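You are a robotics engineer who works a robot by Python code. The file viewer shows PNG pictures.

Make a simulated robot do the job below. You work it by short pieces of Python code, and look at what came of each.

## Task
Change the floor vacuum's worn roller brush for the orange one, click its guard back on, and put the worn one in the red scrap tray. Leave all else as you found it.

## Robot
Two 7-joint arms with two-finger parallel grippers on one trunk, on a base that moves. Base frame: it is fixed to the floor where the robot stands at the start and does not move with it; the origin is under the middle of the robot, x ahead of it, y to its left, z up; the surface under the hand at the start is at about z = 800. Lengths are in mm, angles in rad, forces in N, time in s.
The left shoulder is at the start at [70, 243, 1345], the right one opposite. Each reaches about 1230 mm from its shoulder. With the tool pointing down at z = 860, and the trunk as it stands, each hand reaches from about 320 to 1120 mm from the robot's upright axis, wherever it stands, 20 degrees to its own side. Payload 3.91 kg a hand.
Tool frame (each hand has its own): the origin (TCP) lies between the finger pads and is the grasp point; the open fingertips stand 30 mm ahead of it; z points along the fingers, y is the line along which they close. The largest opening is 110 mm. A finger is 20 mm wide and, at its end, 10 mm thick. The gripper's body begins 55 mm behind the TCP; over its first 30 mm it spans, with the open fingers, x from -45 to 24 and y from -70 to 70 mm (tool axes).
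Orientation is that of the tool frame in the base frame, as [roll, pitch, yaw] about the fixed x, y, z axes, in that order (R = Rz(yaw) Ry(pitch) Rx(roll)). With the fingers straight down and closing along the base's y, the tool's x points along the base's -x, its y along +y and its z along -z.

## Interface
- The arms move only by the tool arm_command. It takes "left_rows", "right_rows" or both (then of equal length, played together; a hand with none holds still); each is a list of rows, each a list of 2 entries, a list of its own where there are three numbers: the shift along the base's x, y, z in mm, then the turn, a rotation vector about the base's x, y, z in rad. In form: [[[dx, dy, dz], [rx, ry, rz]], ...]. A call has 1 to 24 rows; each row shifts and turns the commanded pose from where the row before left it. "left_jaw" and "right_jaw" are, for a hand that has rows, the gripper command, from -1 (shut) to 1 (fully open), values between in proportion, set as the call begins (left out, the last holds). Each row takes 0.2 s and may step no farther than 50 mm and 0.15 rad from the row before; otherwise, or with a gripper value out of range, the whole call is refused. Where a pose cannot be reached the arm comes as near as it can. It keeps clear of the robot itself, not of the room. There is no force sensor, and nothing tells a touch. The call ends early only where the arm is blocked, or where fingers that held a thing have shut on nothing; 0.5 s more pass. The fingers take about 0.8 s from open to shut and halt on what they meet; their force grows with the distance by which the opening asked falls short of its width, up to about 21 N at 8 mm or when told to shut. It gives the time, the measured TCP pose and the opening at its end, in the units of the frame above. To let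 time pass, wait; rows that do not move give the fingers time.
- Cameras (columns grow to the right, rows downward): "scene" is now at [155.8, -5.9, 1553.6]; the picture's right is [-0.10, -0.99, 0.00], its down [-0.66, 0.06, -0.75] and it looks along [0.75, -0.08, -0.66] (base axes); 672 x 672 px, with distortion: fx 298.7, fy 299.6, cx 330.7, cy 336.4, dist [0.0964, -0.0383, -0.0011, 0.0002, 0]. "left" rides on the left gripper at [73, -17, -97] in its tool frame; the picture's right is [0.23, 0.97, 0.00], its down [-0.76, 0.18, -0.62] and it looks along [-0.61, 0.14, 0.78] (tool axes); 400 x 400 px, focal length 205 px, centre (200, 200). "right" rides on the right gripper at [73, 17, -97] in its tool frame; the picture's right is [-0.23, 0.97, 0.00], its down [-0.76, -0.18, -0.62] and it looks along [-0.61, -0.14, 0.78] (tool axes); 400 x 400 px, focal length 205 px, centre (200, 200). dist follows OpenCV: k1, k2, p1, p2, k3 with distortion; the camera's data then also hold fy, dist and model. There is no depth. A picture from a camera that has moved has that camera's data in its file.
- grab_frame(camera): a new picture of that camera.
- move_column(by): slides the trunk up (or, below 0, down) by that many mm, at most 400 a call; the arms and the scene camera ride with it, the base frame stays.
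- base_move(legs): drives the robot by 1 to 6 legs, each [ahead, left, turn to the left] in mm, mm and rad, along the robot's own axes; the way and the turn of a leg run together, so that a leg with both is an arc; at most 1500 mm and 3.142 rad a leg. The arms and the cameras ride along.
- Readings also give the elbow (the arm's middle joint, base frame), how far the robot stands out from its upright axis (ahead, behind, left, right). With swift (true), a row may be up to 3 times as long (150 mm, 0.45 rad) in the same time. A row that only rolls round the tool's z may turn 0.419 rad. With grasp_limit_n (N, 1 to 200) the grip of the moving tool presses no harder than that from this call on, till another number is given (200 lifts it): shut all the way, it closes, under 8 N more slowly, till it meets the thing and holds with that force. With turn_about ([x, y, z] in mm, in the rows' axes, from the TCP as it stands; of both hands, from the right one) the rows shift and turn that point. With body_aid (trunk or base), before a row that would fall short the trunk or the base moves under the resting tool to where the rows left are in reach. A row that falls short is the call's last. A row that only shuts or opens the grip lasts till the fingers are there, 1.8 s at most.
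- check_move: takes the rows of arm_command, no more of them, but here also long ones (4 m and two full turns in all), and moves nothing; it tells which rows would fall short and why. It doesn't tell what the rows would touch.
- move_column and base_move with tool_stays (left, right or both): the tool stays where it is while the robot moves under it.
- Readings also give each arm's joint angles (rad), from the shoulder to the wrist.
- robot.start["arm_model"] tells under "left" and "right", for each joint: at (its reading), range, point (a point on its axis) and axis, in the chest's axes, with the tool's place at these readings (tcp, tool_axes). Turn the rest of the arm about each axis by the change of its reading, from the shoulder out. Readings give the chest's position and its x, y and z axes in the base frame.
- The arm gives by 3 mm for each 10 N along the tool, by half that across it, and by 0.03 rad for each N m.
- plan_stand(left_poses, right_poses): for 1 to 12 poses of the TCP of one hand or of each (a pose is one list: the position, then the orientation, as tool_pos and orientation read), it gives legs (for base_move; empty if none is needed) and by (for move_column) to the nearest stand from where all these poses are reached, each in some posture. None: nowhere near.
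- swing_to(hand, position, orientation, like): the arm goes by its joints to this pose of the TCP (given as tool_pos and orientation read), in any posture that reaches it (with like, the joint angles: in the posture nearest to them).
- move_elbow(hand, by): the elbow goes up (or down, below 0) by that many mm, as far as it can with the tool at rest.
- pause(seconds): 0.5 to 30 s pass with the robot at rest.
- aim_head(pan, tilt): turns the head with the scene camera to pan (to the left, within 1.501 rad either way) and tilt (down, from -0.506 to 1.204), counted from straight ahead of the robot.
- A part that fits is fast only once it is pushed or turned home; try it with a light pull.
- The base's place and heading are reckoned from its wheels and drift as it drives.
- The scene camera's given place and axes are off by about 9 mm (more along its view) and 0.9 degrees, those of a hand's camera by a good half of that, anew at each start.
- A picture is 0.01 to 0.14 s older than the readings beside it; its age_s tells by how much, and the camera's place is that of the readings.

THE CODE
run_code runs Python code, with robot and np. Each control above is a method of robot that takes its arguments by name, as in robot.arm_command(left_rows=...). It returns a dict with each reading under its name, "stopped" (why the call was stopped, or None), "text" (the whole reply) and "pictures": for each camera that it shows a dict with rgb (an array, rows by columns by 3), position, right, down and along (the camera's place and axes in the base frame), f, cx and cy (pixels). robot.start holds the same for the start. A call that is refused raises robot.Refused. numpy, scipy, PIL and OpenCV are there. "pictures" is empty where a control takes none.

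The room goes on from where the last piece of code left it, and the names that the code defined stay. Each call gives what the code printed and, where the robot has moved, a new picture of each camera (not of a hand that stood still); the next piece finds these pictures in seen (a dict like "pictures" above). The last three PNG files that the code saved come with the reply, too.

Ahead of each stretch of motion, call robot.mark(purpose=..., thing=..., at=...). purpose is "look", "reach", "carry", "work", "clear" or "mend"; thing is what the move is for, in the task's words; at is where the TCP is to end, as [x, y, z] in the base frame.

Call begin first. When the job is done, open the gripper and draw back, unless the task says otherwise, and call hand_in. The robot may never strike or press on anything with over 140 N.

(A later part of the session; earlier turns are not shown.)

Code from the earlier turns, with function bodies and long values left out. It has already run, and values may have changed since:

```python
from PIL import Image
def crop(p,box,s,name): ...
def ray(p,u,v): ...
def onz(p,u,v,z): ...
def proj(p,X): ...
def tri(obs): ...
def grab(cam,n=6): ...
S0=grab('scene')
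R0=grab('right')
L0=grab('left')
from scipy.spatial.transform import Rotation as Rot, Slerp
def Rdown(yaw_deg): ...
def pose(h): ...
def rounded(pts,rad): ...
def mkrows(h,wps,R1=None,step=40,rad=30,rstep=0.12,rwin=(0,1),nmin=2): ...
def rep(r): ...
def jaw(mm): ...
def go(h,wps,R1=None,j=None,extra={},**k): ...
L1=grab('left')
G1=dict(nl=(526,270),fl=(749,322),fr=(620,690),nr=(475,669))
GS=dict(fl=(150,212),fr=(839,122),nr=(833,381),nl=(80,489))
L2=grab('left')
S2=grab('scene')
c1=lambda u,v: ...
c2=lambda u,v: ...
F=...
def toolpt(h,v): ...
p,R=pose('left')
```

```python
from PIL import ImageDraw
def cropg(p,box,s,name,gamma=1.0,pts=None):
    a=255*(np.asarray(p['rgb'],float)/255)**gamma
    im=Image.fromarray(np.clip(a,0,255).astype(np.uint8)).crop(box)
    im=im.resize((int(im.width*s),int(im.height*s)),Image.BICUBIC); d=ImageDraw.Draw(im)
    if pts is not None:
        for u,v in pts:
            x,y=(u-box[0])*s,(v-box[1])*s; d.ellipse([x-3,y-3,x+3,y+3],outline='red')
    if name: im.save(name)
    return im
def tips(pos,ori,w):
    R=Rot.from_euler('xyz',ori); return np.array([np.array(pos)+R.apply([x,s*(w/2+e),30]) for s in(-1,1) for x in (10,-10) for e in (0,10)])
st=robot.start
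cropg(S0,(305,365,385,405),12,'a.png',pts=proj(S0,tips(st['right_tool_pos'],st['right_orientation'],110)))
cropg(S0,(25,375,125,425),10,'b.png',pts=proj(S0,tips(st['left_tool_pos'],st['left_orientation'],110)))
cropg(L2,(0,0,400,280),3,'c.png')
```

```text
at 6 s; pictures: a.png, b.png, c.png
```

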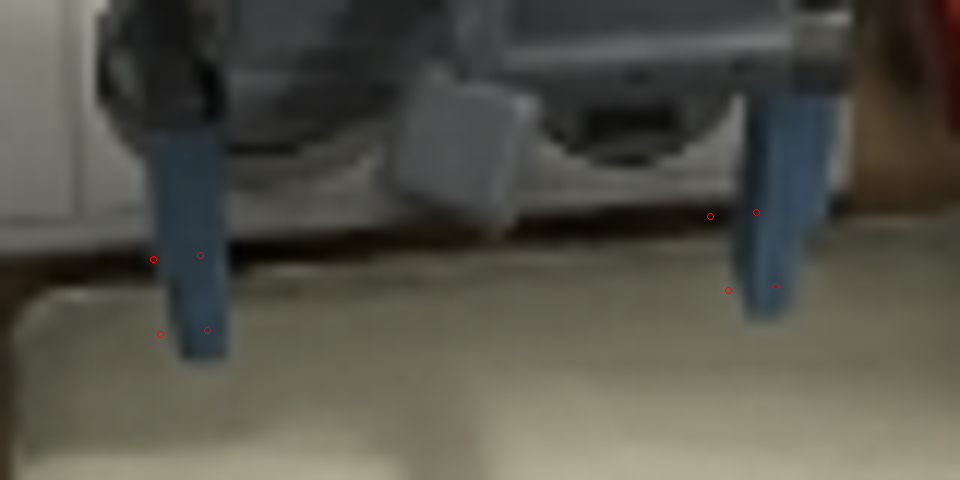

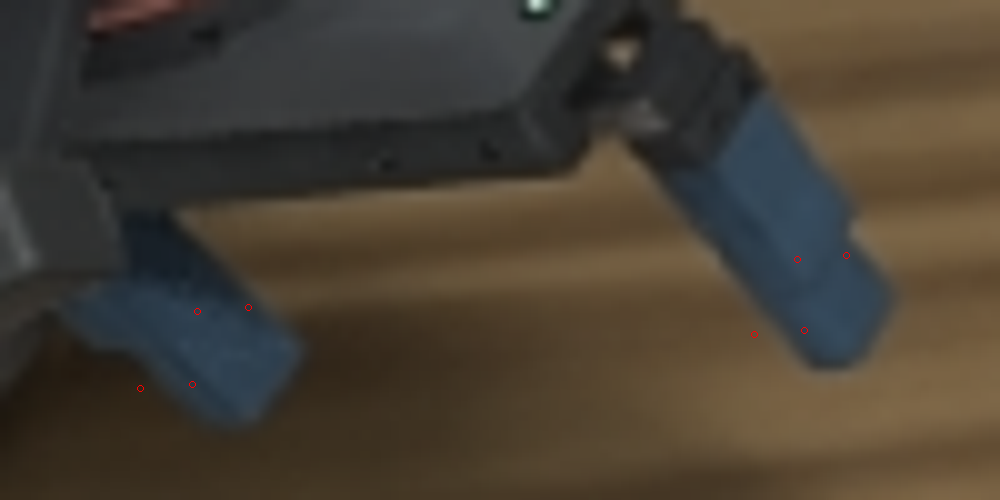

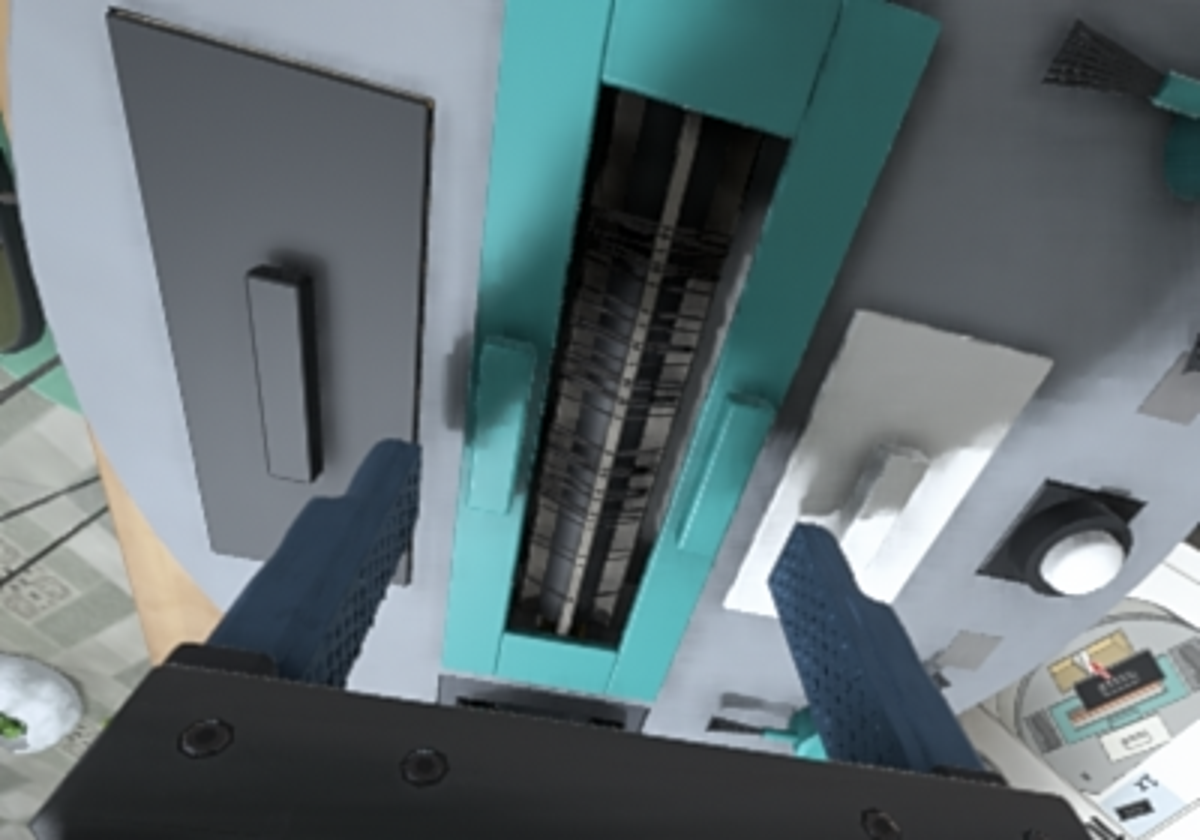

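```python
from scipy.optimize import least_squares
def corr(p,c):
    M=np.stack([p['right'],p['down'],p['along']],1); U,_,Vt=np.linalg.svd(M); M=U@Vt
    q=dict(p); q['position']=np.array(p['position'])+M@c[3:6]; M2=M@Rot.from_rotvec(c[:3]).as_matrix()
    q['right'],q['down'],q['along']=M2.T; return q
PIC=dict(S0=(S0,'scene'),R0=(R0,'right'),L0=(L0,'left'),L1=(L1,'left'),L2=(L2,'left'))
O=[]
def add(pic,x0,y0,s,sig=0.5,**pts):
    for k,(u,v) in pts.items(): O.append((pic,k,x0+u/s,y0+v/s,sig))
add('L1',140,80,7,**{k:a for k,(a,b) in F.items()}); add('L2',100,0,5,**{k:b for k,(a,b) in F.items()})
add('L1',140,80,7,nl=(248,68),fl=(771,191),wh3=(804,942))
add('L1',0,0,3,wl_fo=(806,166),wl_no=(548,92),wl_ni=(528,240),wl_fi=(759,298),dk3=(307,319),wh4=(850,480),btip=(1076,262),hub=(942,376))
add('L2',0,0,3,fl=(941,22),dk3=(107,11),dk4=(212,552),wh4=(1053,360))
add('L0',0,0,4,wl_fo=(175,272)); add('L0',0,0,4,sig=1,btip=(224,617),hub=(30,520))
add('S0',175,410,9,fl=(150,212),fr=(839,122),nr=(833,381),nl=(80,489),w_fl=(220,262),w_fr=(757,191),w_nr=(749,319),w_nl=(189,398),wh1=(341,163),wh2=(674,119),dk1=(203,522),dk2=(704,447))
add('S0',145,370,6,wl_fo=(168,398),wl_fi=(265,384),wl_ni=(215,570),wl_no=(108,586),dk3=(277,750),dk4=(635,693),wh4=(428,243),wh3=(639,218),hub=(311,232),btip=(229,207),wr_fo=(846,311),btipr=(824,143))
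add('R0',0,0,3,wr_fo=(1154,175),btipr=(1112,479))
add('S0',360,320,7,sig=1,ch1=(333,562),ch2=(537,546),trc=(718,297)); add('R0',0,0,3,sig=1,ch1=(240,538),ch2=(93,570),trc=(12,777))
KN=[]
def tp(pos,ori,v): return np.array(pos)+Rot.from_euler('xyz',ori).apply(v)
for v,uv in (([9.5,55,30],(305+228/12,365+360/12)),([9.5,-55,30],(305+746/12,365+322/12))): KN.append(('S0',tp(st['right_tool_pos'],st['right_orientation'],v),uv,0.7))
for v,uv in (([9.5,55,30],(25+252/10,375+427/10)),([-9.5,55,30],(25+303/10,375+350/10)),([9.5,-55,30],(25+812/10,375+370/10))): KN.append(('S0',tp(st['left_tool_pos'],st['left_orientation'],v),uv,0.7))
for v,uv in (([9.5,-45,30],(140.5,148.3)),([-9.5,-45,30],(139.7,172)),([9.5,45,30],(265.7,174.3)),([-9.5,45,30],(256,193.7))): KN.append(('L2',toolpt('left',v),uv,1.0))
for v,uv in (([9.5,-55,30],(346/3,530/3)),([-9.5,-55,30],(383/3,595/3)),([9.5,55,30],(851/3,425/3)),([-9.5,55,30],(850/3,500/3))): KN.append(('R0',tp(st['right_tool_pos'],st['right_orientation'],v),uv,1.0))
PLANES=[['nl','fl','fr','nr','w_nl','w_fl','w_nr','w_fr'],['tn1','tn2','tn3','tn4','tf1','tf2','tf3','tf4'],['wl_fo','wl_no','wl_ni','wl_fi','wr_fo'],['wh1','wh2','wh3','wh4'],['dk1','dk2','dk3','dk4'],['btip','btipr']]
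def BA():
    names=sorted({o[1] for o in O}); pics=list(PIC); cams=['scene','left','right']
    X0=[tri([(PIC[o[0]][0],o[2],o[3]) for o in O if o[1]==n])[0] for n in names]
    def unpack(x):
        C={c:x[6*i:6*i+6]*[.01,.01,.01,1,1,1] for i,c in enumerate(cams)}
        D={c:x[18+6*i:24+6*i]*[.01,.01,.01,1,1,1] for i,c in enumerate(pics)}
        return C,D,dict(zip(names,x[18+6*len(pics):].reshape(-1,3)))
    def res(x):
        C,D,X=unpack(x); Q={k:corr(corr(p,C[c]),D[k]) for k,(p,c) in PIC.items()}; r=[]
        for pic,k,u,v,sg in O: r+=list((proj(Q[pic],X[k])[0]-(u,v))/sg)
        for pic,Y,uv,sg in KN: r+=list((proj(corr(PIC[pic][0],C[PIC[pic][1]]),Y)[0]-uv)/sg)
        for c in cams: r+=list(C[c]/(np.array([.01]*3+[5,5,8])*(1 if c=='scene' else .55)))
        for k in pics: r+=list(D[k]/np.array([.002]*3+[.4]*3))
        for pl in PLANES:
            z=np.array([X[k][2] for k in pl]); r+=list((z-z.mean())/0.4)
        return np.array(r)
    s=least_squares(res,np.r_[np.zeros(18+6*len(pics)),np.ravel(X0)],loss='soft_l1',f_scale=2)
    C,D,X=unpack(s.x); print('rms',np.sqrt(np.mean(s.fun**2)))
    for c in C: print(c,np.degrees(C[c][:3]).round(2).tolist(),C[c][3:])
    for c in D: print(c,np.degrees(D[c][:3]).round(2).tolist(),D[c][3:])
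    for i,o in enumerate(O):
        if np.abs(s.fun[2*i:2*i+2]).max()>2: print('out',o[:2],s.fun[2*i:2*i+2])
    return C,D,X
C,D,X=BA()
for k in X: print(k,X[k])
```

```text
rms 0.4553719774095852
scene [0.58, -0.37, 0.37] [ 1.3 -0.2 -7.1]
left [0.17, -0.47, 0.11] [ 0.3  0.6 -3.8]
right [-0.04, 0.0, -0.19] [-1.3 -2.5  7.9]
S0 [-0.06, 0.0, -0.05] [ 0.   0.1 -0. ]
R0 [-0.01, 0.01, -0.06] [-0. -0. -0.]
L0 [0.02, -0.07, -0.05] [-0.2  0.  -0.1]
L1 [0.06, 0.07, -0.0] [ 0.2 -0.3 -0.3]
L2 [-0.02, -0.05, 0.07] [-0.1  0.1  0.2]
btip [697.2 346.2 875.2]
btipr [704.   79.6 875. ]
ch1 [ 693.1 -292.4  803. ]
ch2 [ 694.9 -384.3  800.6]
dk1 [515.6 267.2 870.6]
dk2 [519.6 144.4 870.7]
dk3 [456.2 265.2 870.9]
dk4 [460.2 142.2 870.9]
fl [605.  302.7 872.4]
fr [610.9 115.6 872.3]
hub [672.4 304.7 882.9]
nl [526.9 299.7 872.4]
nr [533.4 111.9 872.3]
tf1 [592.2 230.6 883.4]
tf2 [602.6 230.7 883.4]
tf3 [603.2 187.6 883.5]
tf4 [593.8 187.9 883.4]
tn1 [533.  228.6 883.5]
tn2 [544.2 229.2 883.4]
tn3 [545.8 186.7 883.4]
tn4 [535.2 185.7 883.4]
trc [ 799.7 -500.5  841.3]
w_fl [586.2 279.8 872.5]
w_fr [590.8 136.6 872.3]
w_nl [547.3 278.6 872.5]
w_nr [551.7 135.  872.4]
wh1 [615.5 254.3 870.7]
wh2 [619.1 162.4 870.7]
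wh3 [671.2 164.2 870.6]
wh4 [668.  256.4 870.6]
wl_fi [605.5 310.  868.8]
wl_fo [604.5 348.1 868.5]
wl_ni [526.1 307.4 868.8]
wl_no [525.  345.4 868.8]
wr_fo [612.7  70.1 868.8]
at 6 s; pictures: none, as the robot has not moved
```

```python
robot.mark(purpose='reach',thing='brush guard',at=[568.8,207.7,905])
r=go('left',[[568.8,207.7,915],[568.8,207.7,904.8]],Rdown(-88.1),step=10,rad=6)
L3=grab('left',4); crop(L3,(100,30,320,250),4,'a.png')
Z=[[0,0,0],[0,0,0]]
r=rep(robot.arm_command(left_rows=[Z],left_jaw=-1))
L4=grab('left',4); crop(L4,(100,30,320,250),4,'b.png'); S3=grab('scene',4); crop(S3,(165,390,295,490),8,'c.png')
```

```text
t 6.7 stopped None
  left [569.2, 206.0, 905.0] [3.139, 0.001, 1.609] 89.8
  right [634.8, -89.2, 981.7] [-3.141, -0.002, -3.141] 110.1
t 7.7 stopped None
  left [569.0, 206.5, 905.0] [3.137, 0.004, 1.605] 77.0
  right [634.8, -88.9, 981.6] [-3.141, -0.002, -3.141] 110.1
at 8 s; pictures: scene, left, a.png, b.png, c.png
```

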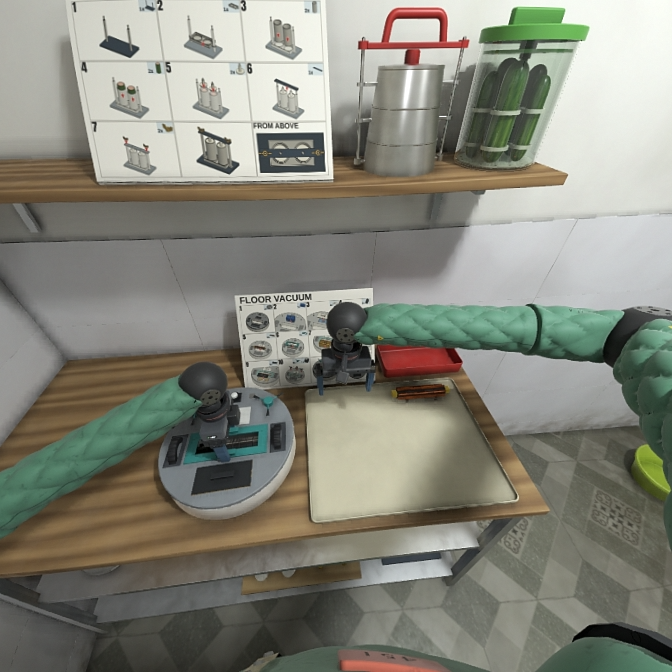

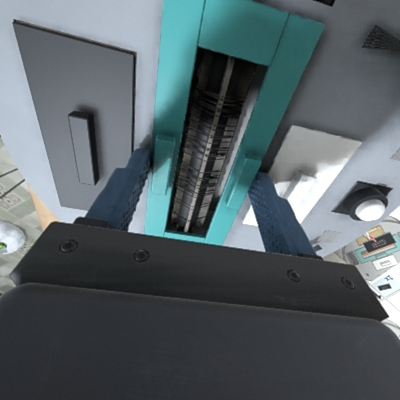

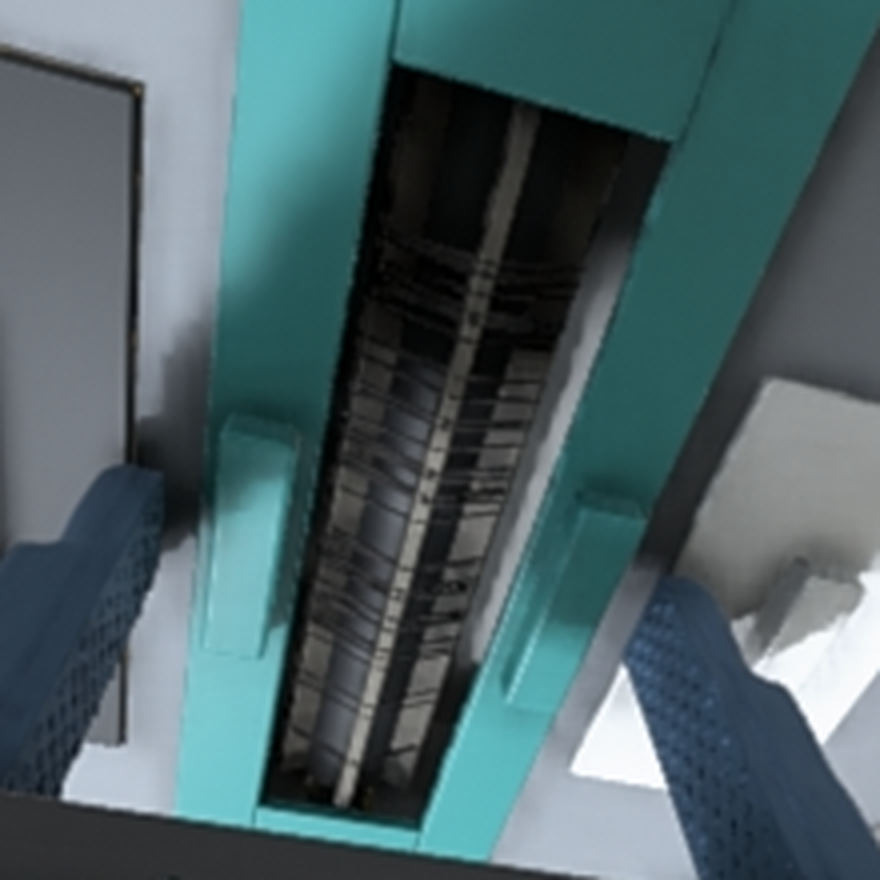

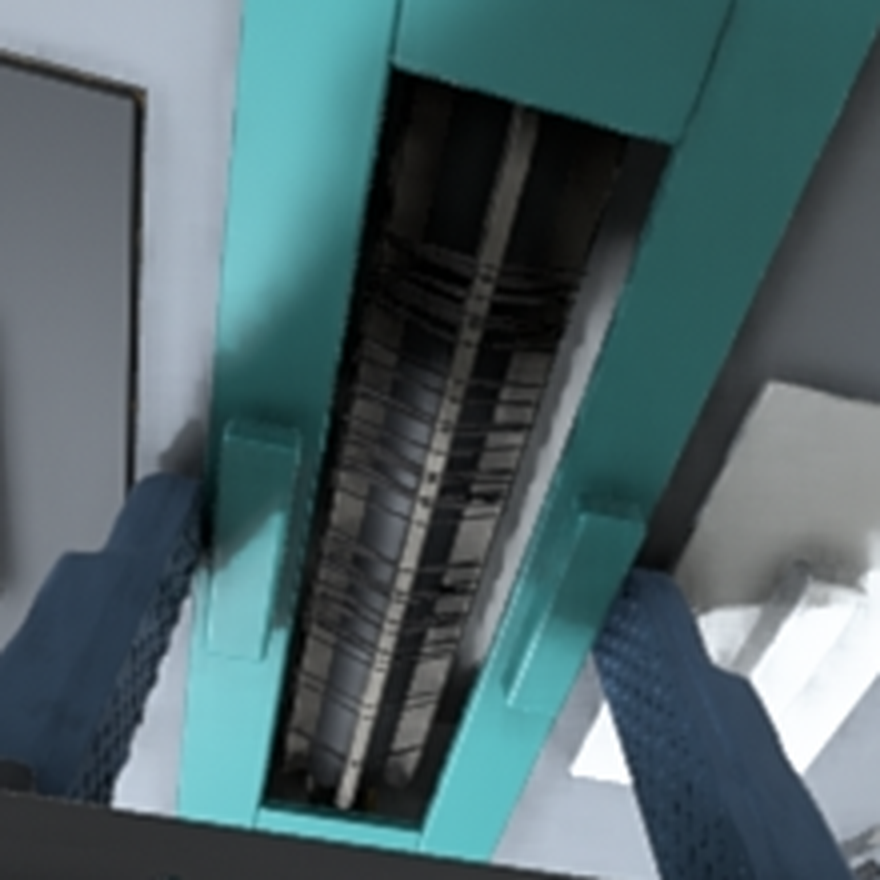

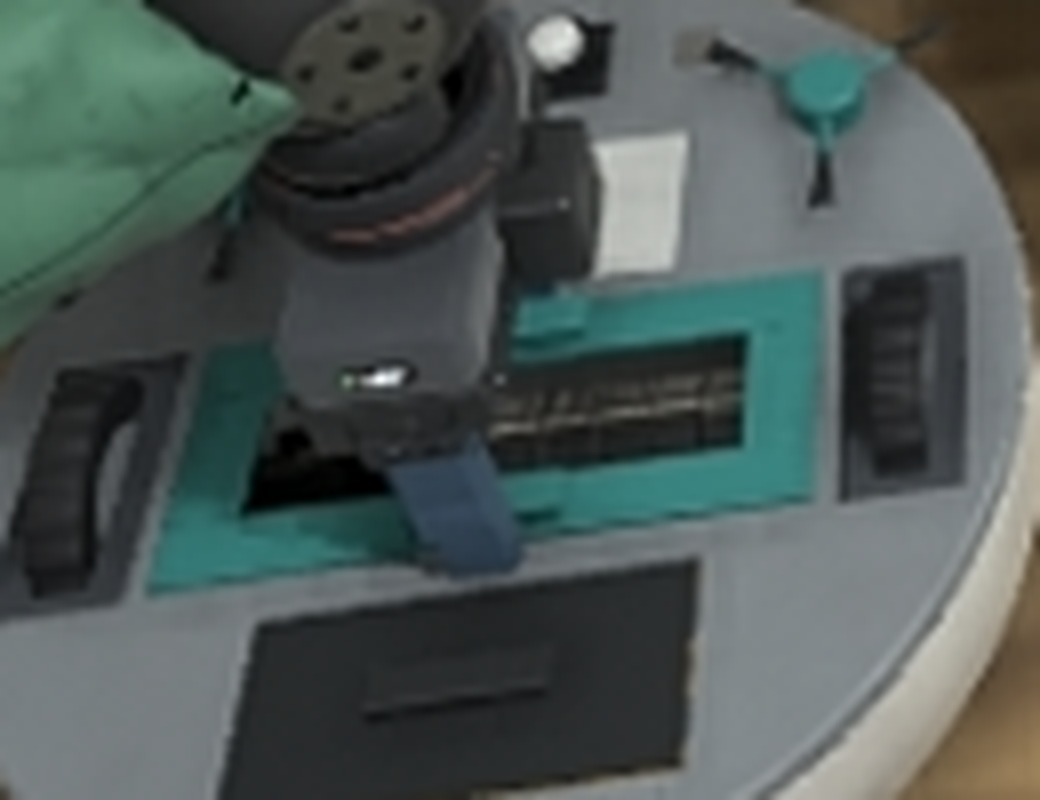

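```python
PIC['L4']=(L4,'left')
add('L4',100,30,4,w_nl=(392,66),w_fl=(673,146),w_nr=(261,803),w_fr=(423,831),tn1=(226,426),tn2=(298,441),tn3=(263,659),tn4=(207,652),tf1=(585,506),tf2=(646,521),tf3=(556,716),tf4=(508,706),wh1=(768,380),wh2=(570,775),dk1=(146,92))
C,D,X=BA()
for k in ['nl','fl','nr','fr','tn1','tf2','wl_fo','wh1']: print(k,X[k])
print(robot.check_move(left_rows=[Z])['text'])
q=corr(L4,C['left'])
cropg(L4,(125,125,185,205),12,'a.png',gamma=0.7); cropg(L4,(215,145,285,225),12,'b.png',gamma=0.7)
```

```text
rms 0.49819508650060085
scene [0.61, -0.4, 0.37] [ 1.8  0.2 -6.8]
left [0.22, -0.4, 0.1] [ 0.   0.7 -3.7]
right [-0.06, -0.01, -0.19] [-1.3 -2.5  7.9]
S0 [-0.06, 0.0, -0.06] [ 0.   0.1 -0. ]
R0 [-0.02, 0.0, -0.05] [-0. -0. -0.]
L0 [0.01, -0.07, -0.06] [-0.2  0.1 -0.1]
L1 [0.05, 0.09, 0.02] [ 0.3 -0.3 -0.2]
L2 [-0.05, -0.01, 0.1] [0.1 0.  0.3]
L4 [0.06, -0.07, -0.04] [-0.3  0.  -0.1]
nl [527.1 299.6 872.1]
fl [605.2 302.7 872.2]
nr [533.8 111.9 872. ]
fr [611.3 115.6 872.1]
tn1 [533.3 228.4 881.8]
tf2 [603.3 230.3 881.9]
wl_fo [604.7 348.1 868.4]
wh1 [615.9 254.3 870.8]
every row is in reach
at 8 s; pictures: scene, a.png, b.png
```

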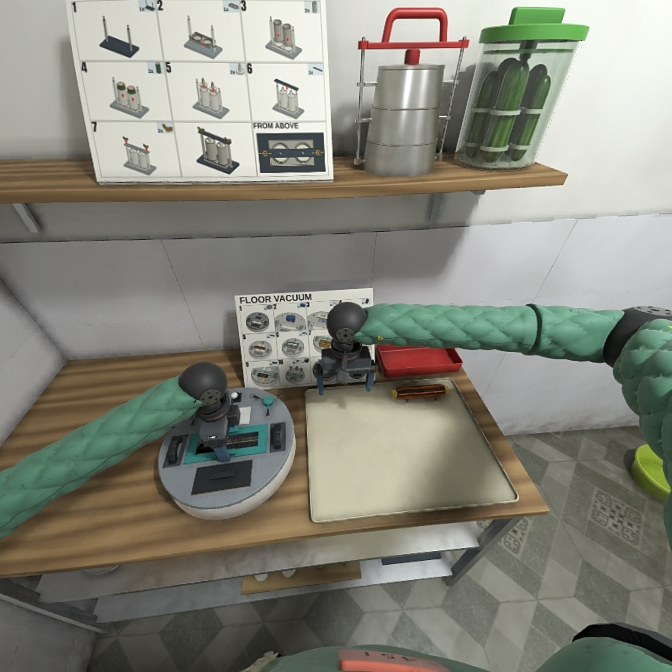

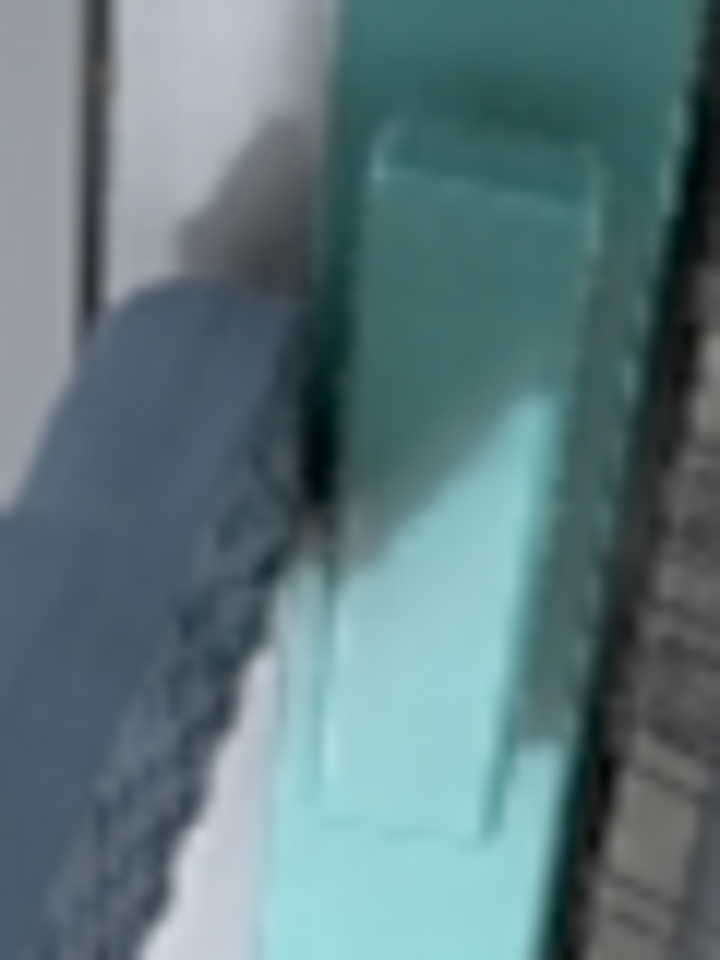

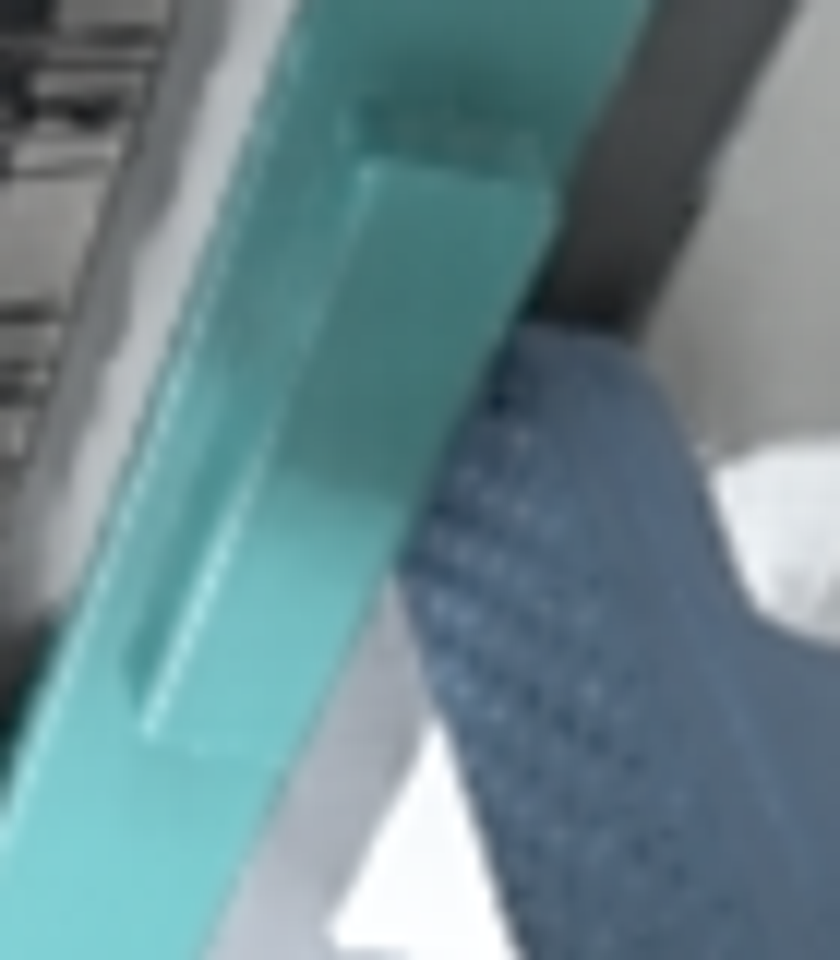

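```python
robot.mark(purpose='mend',thing='brush guard',at=[569,207.3,907.2])
r=rep(robot.arm_command(left_rows=[Z,[[0,0.7,2.3],[0,0,0]]],left_jaw=jaw(83)))
r=rep(robot.arm_command(left_rows=[Z],left_jaw=-1))
L5=grab('left',4); crop(L5,(100,30,320,250),4,'b.png')
```

```text
t 8.9 stopped None
  left [567.6, 208.0, 906.5] [3.139, 0.006, 1.605] 82.8
  right [634.9, -89.1, 981.5] [-3.141, -0.002, -3.141] 110.1
t 9.9 stopped None
  left [568.9, 209.8, 907.2] [3.139, 0.006, 1.605] 70.0
  right [634.7, -88.9, 981.7] [-3.141, -0.002, -3.141] 110.1
at 10 s; pictures: scene, left, b.png
```

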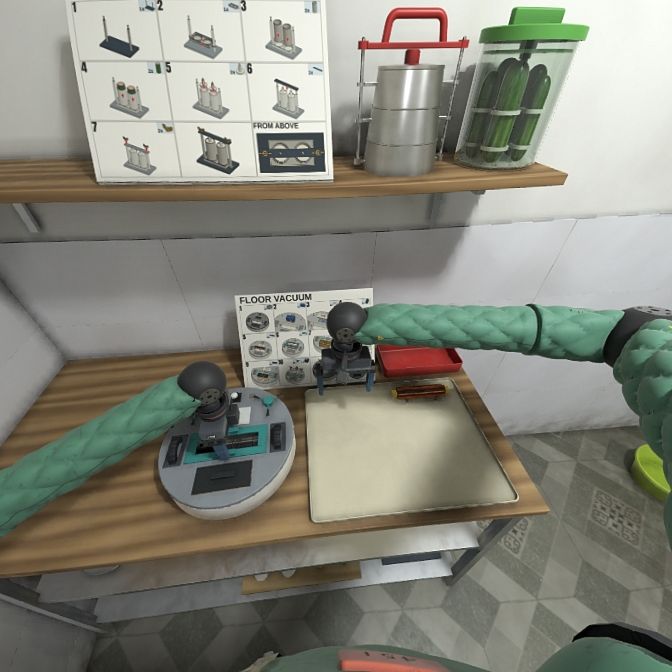

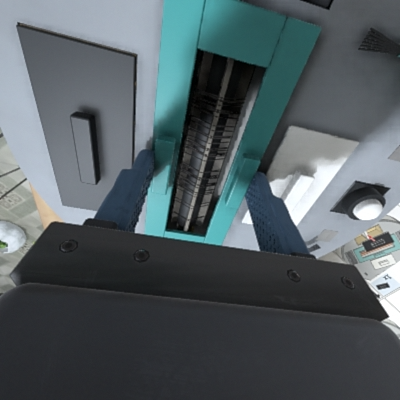

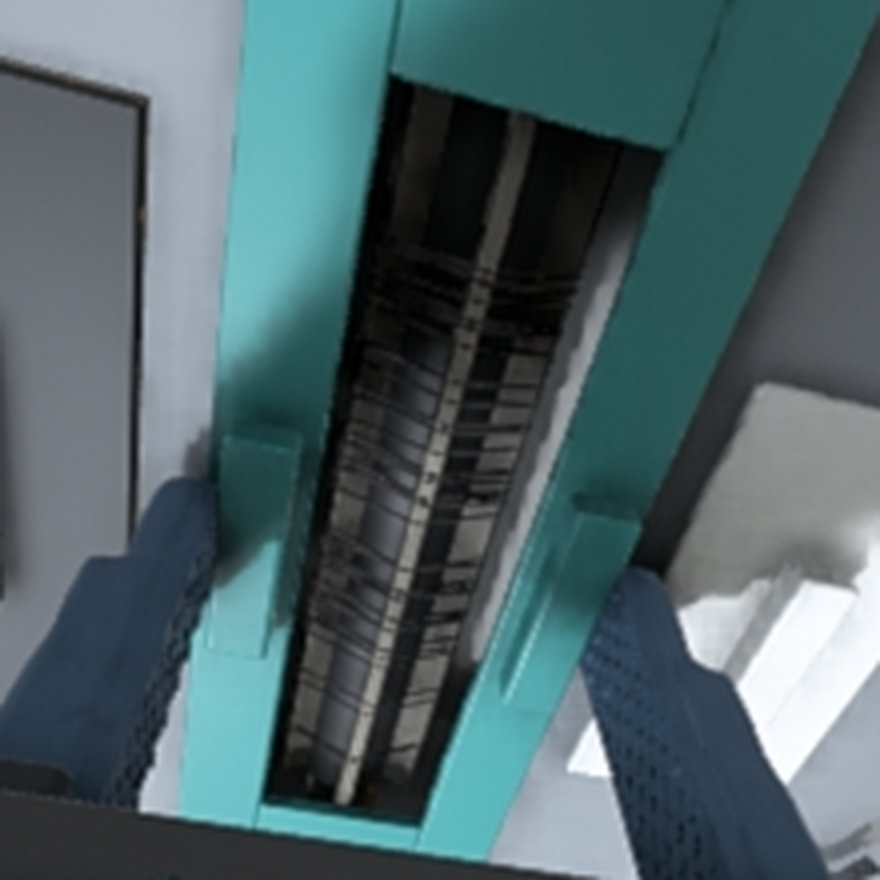

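```python
GP,GR=pose('left')
robot.mark(purpose='work',thing='brush guard',at=[569,209.8,937])
r=rep(robot.arm_command(left_rows=[[[0,0,d],[0,0,0]] for d in (2,3,3,4,5,7,6)]))
L6=grab('left',4); crop(L6,(100,0,330,250),4,'b.png'); S4=grab('scene',4); crop(S4,(145,370,315,530),6,'c.png')
```

```text
t 11.8 stopped None
  left [568.9, 208.3, 937.6] [-3.141, 0.005, 1.604] 70.0
  right [634.8, -89.0, 981.6] [-3.141, -0.002, -3.141] 110.1
at 12 s; pictures: scene, left, b.png, c.png
```

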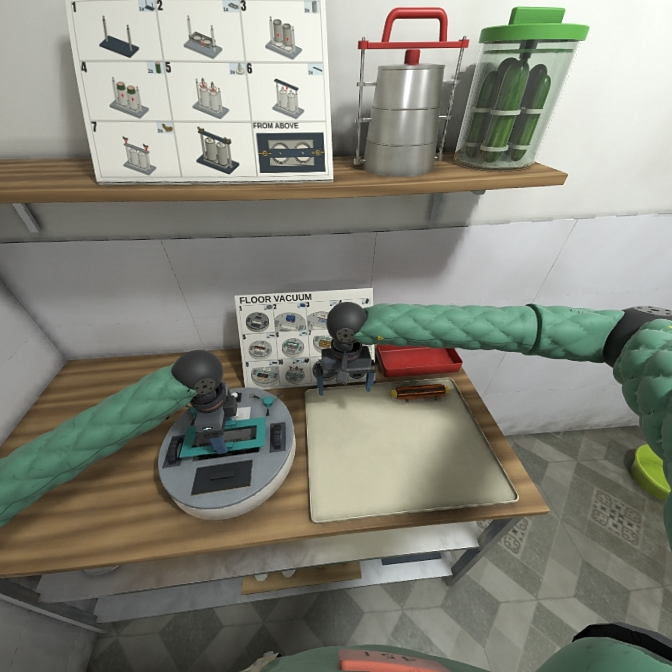

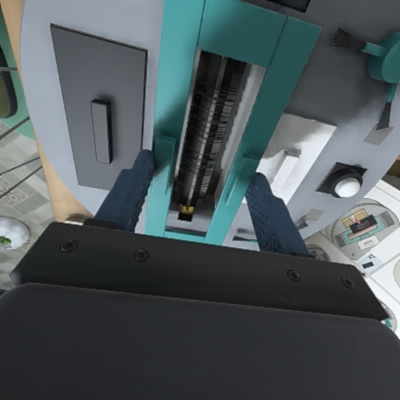

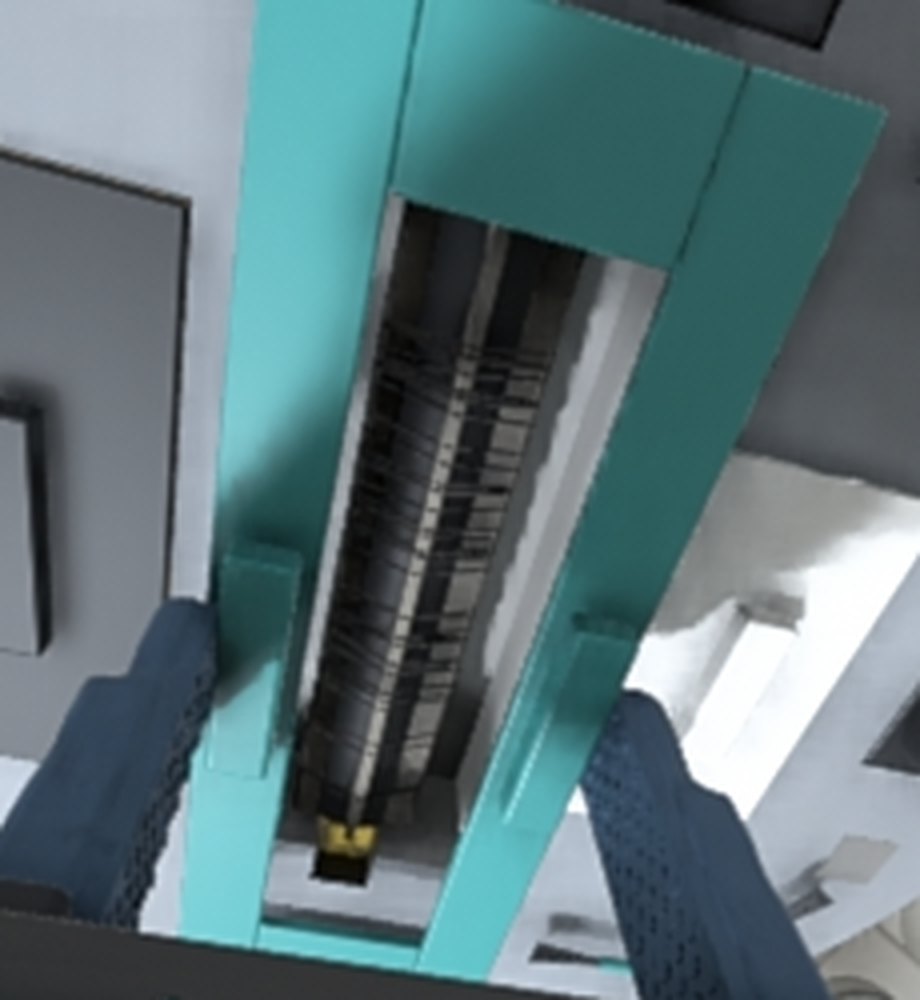

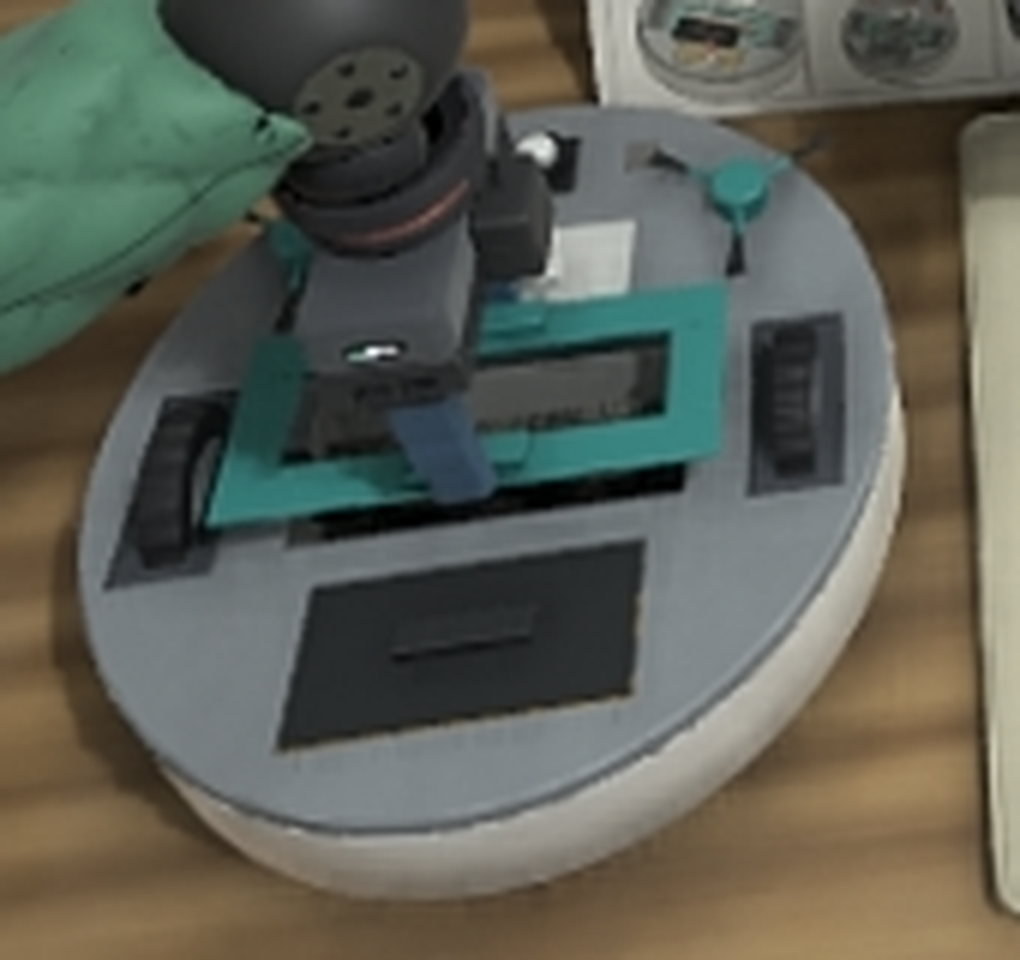

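```python
def both(lrows,rrows,ldelay=0,rdelay=0):
    l=[Z]*ldelay+lrows; r_=[Z]*rdelay+rrows; n=max(len(l),len(r_))
    return dict(left_rows=l+[Z]*(n-len(l)),right_rows=r_+[Z]*(n-len(r_)))
a=both(mkrows('left',[[569,225,965],[569,465,975]],step=35),mkrows('right',[[569,207,975]],Rdown(-88.1),rstep=0.14))
print(robot.check_move(**a)['text'])
print(robot.check_move(right_rows=[[[-66,296,-7],[0,0,-1.538]],[[0,0,-110],[0,0,0]],[[0,0,100],[0,0,0]],[[280,-580,0],[0,0,0]],[[0,0,-120],[0,0,0]],[[0,0,60],[0,0,0]],[[-140,30,0],[0,0,0]],[[0,0,-70],[0,0,0]]])['text'])
```

```text
every row is in reach
right hand would fall short: row 1, 2, 3, 4 (row 1: the arm would meet the other arm; short by 137.0 mm and 0.698 rad; another posture of the arm reaches the last pose; with body_aid the robot looks for a place from which the rows are in reach)
at 12 s; pictures: scene
```

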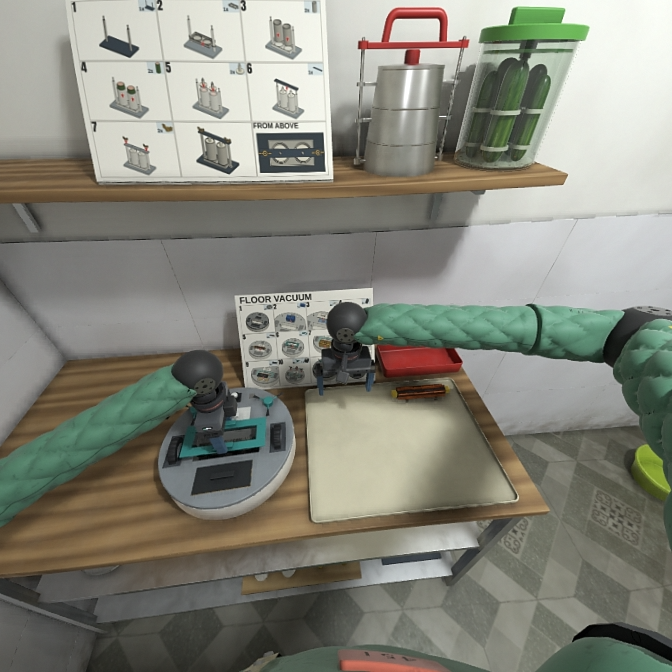

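```python
robot.mark(purpose='reach',thing='worn roller brush',at=[569,207,975])
r=rep(robot.arm_command(**a,right_jaw=jaw(40)))
R1=grab('right'); cropg(R1,(100,0,300,250),5,'a.png',gamma=0.7); S5=grab('scene'); cropg(S5,(175,410,285,480),9,'b.png',gamma=0.7); L7=grab('left'); cropg(L7,(140,130,260,260),8,'c.png',gamma=0.7)
```

```text
t 15.5 stopped None
  left [568.8, 463.2, 974.4] [3.14, 0.007, 1.604] 70.0
  right [568.7, 206.7, 977.6] [-3.138, 0.004, 1.602] 40.4
at 16 s; pictures: scene, right, left, a.png, b.png, c.png
```

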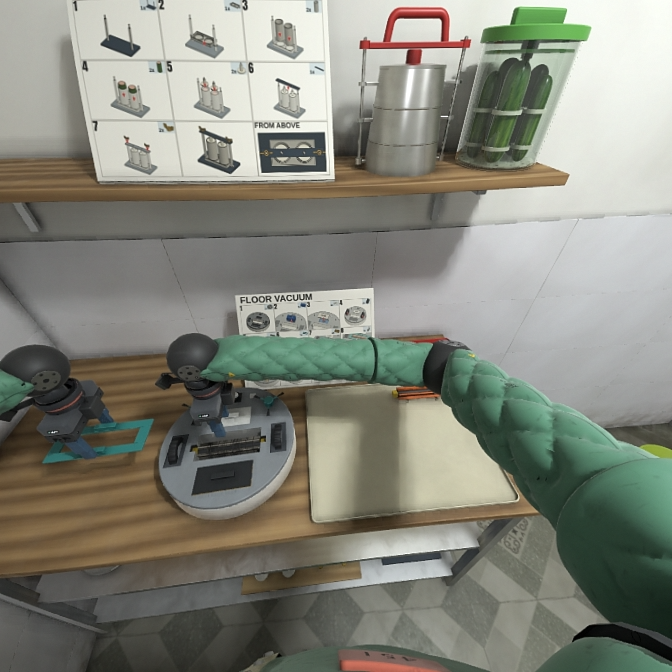

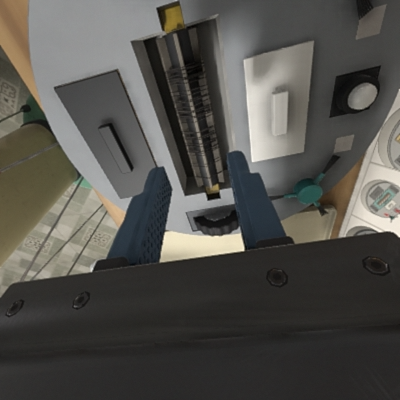

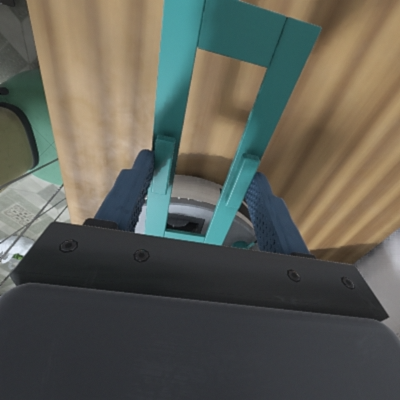

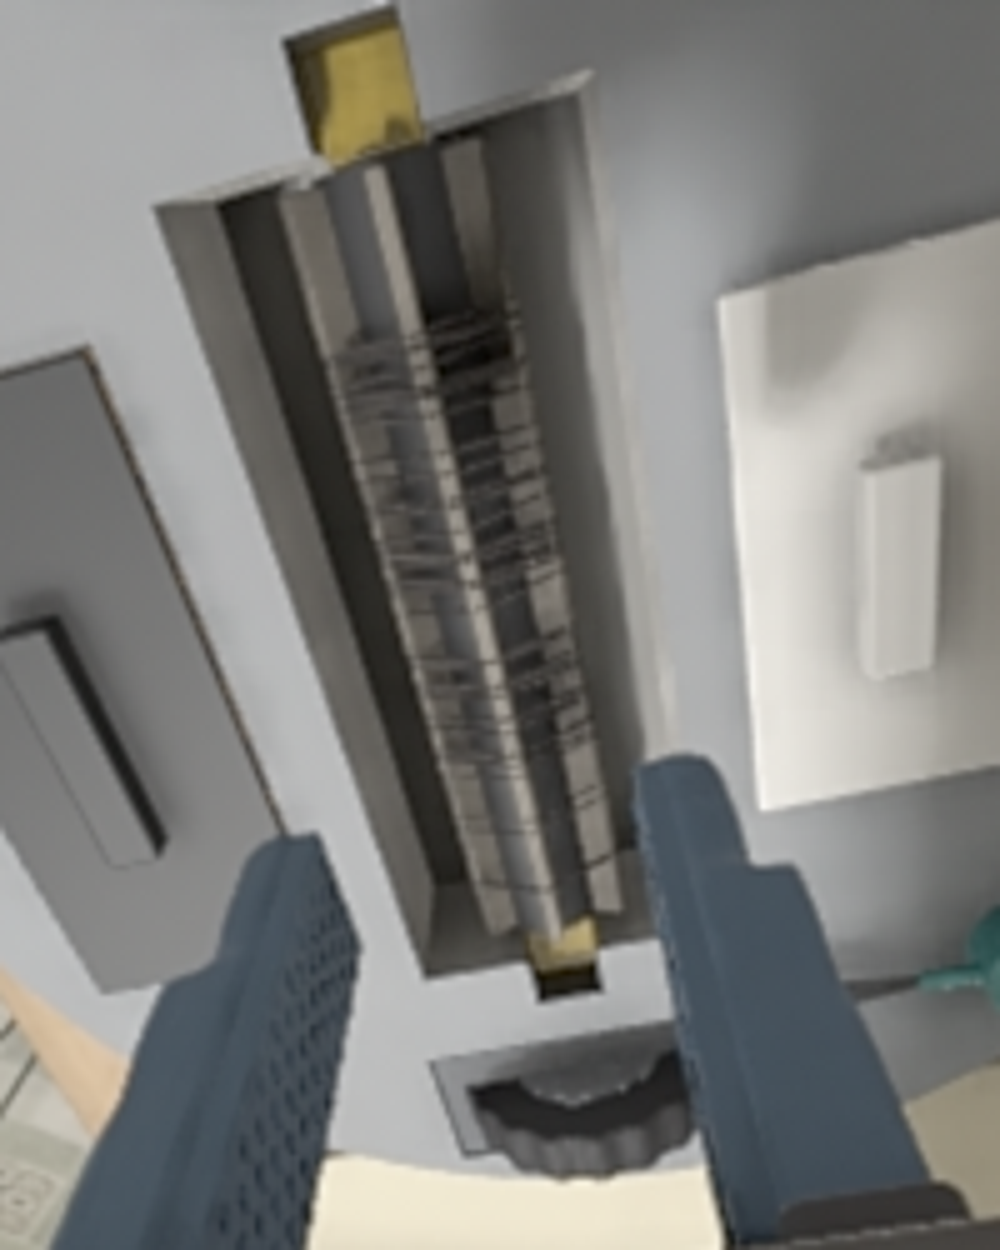

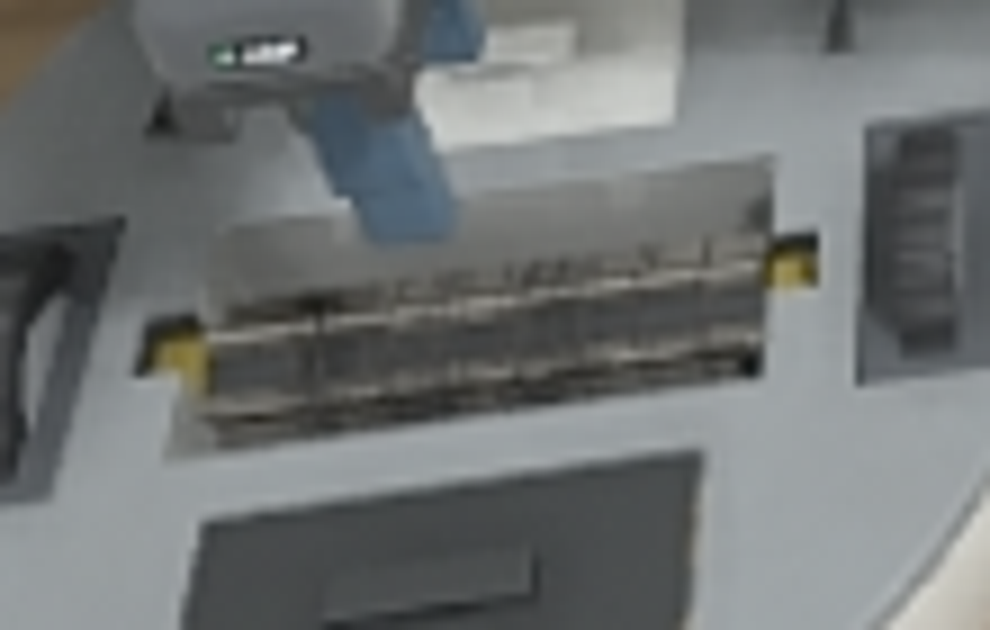

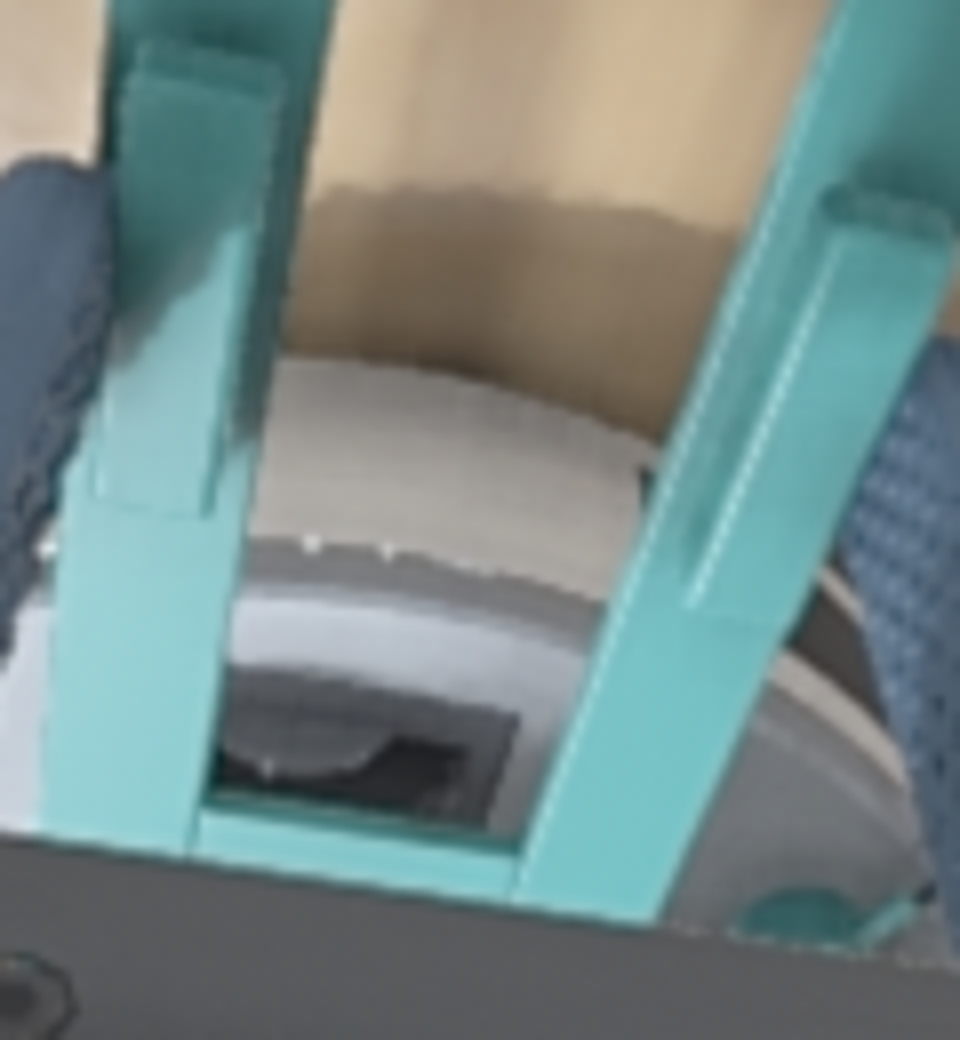

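```python
PIC['R1']=(R1,'right'); PIC['S5']=(S5,'scene'); PIC['L6']=(L6,'left')
add('R1',100,0,5,wh1=(720,298),wh2=(762,811),dk1=(88,352),dk4=(103,993),b_nl=(152,206),b_fl=(594,69),b_nr=(424,979),sl_n=(281,41),sl_f=(397,2),sr_n=(539,1003),sr_f=(604,992),sl_ni=(325,155),sl_fi=(424,123),sr_ni=(529,962),sr_fi=(597,951),wr_ni=(428,1061),wr_no=(466,1157),ft_l=(374,168),ft_r=(556,939),fl_nr=(436,884))
add('S5',175,410,9,wh2=(675,120),dk1=(203,522),dk2=(704,449),b_nl=(163,461),b_fl=(217,225),b_nr=(762,376),b_fr=(777,154),sl_n=(133,378),sl_f=(149,319),sr_n=(817,286),sr_f=(819,231),sl_fi=(197,314),sr_fi=(771,237),sr_ni=(768,292),wr_ni=(857,386),wl_fi=(126,215))
add('S0',145,370,6,wr_no=(848,484))
add('S5',175,410,9,sig=1,ft_l=(205,337),ft_r=(762,264))
add('L6',100,0,4,sr_n=(310,878),sr_f=(364,885),dk1=(190,202),wh1=(735,450),ft_r=(355,822))
O[:]=[o for o in O if o[1]!='fl_nr']
for v,uv in (([9.5,-20.2,30],(100+320/5,834/5)),([-9.5,-20.2,30],(100+362/5,945/5)),([9.5,20.2,30],(100+637/5,768/5))): KN.append(('R1',toolpt('right',v),uv,1.0))
PLANES.append(['b_nl','b_fl','b_nr','sl_n','sl_f','sr_n','sr_f','sl_fi','sr_fi','sr_ni']); PLANES[2]+=['wr_ni','wr_no']
O[:]=[o for o in O if o[1] not in('b_fr','sl_ni')]
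C,D,X=BA()
for k in X:
    if k[:2] in('b_','sl','sr','ft','nl','fl','nr','fr','wh'): print(k,X[k])
cropg(R1,(120,0,230,70),9,'a.png',gamma=0.7);cropg(R1,(175,155,245,215),14,'b.png',gamma=0.7); cropg(S0,(385,378,457,406),14,'c.png',gamma=0.7)
```

```text
rms 0.8001140709235138
scene [0.57, -0.34, 0.33] [ 0.9 -0.5 -7.5]
left [0.06, -0.35, 0.13] [-0.3  0.4 -4.8]
right [-0.09, 0.17, -0.1] [-1.5 -2.2  8.7]
S0 [-0.03, -0.03, -0.03] [ 0.   0.1 -0. ]
R0 [-0.0, 0.04, -0.06] [ 0.1 -0.  -0.1]
L0 [0.0, -0.04, -0.06] [-0.1  0.1 -0.1]
L1 [0.08, 0.09, 0.04] [ 0.3 -0.4 -0.2]
L2 [-0.03, 0.01, 0.13] [0.1 0.  0.2]
L4 [0.07, -0.05, -0.03] [-0.2  0.1 -0.3]
R1 [-0.03, 0.09, 0.05] [0.5 0.1 0.2]
S5 [-0.05, -0.04, -0.04] [-0.  0. -0.]
L6 [-0.06, -0.14, -0.07] [-0.5 -0.1  0.1]
out ('R1', 'ft_r') [ 0.9 -4.1]
out ('L6', 'wh1') [-11.4  -2.1]
out ('L6', 'ft_r') [-1.4  2.3]
b_fl [600.2 285.3 869.5]
b_nl [532.7 283.1 869.5]
b_nr [537.7 131.6 869.5]
fl [604.9 303.2 873.3]
fr [611.  116.1 873.2]
ft_l [566.7 280.9 870.1]
ft_r [571.3 136.2 864.1]
nl [526.9 300.2 873.3]
nr [533.6 112.5 873.1]
sl_f [574.6 297.4 869.5]
sl_fi [575.1 284.4 869.4]
sl_n [557.7 296.7 869.5]
sr_f [579.2 119.5 869.4]
sr_fi [579.5 132.  869.5]
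sr_n [563.2 118.8 869.4]
sr_ni [563.1 131.8 869.5]
wh1 [615.8 254.9 872.1]
wh2 [618.9 163.  872.1]
wh3 [671.2 164.9 872. ]
wh4 [667.8 257.  872. ]
at 16 s; pictures: a.png, b.png, c.png
```

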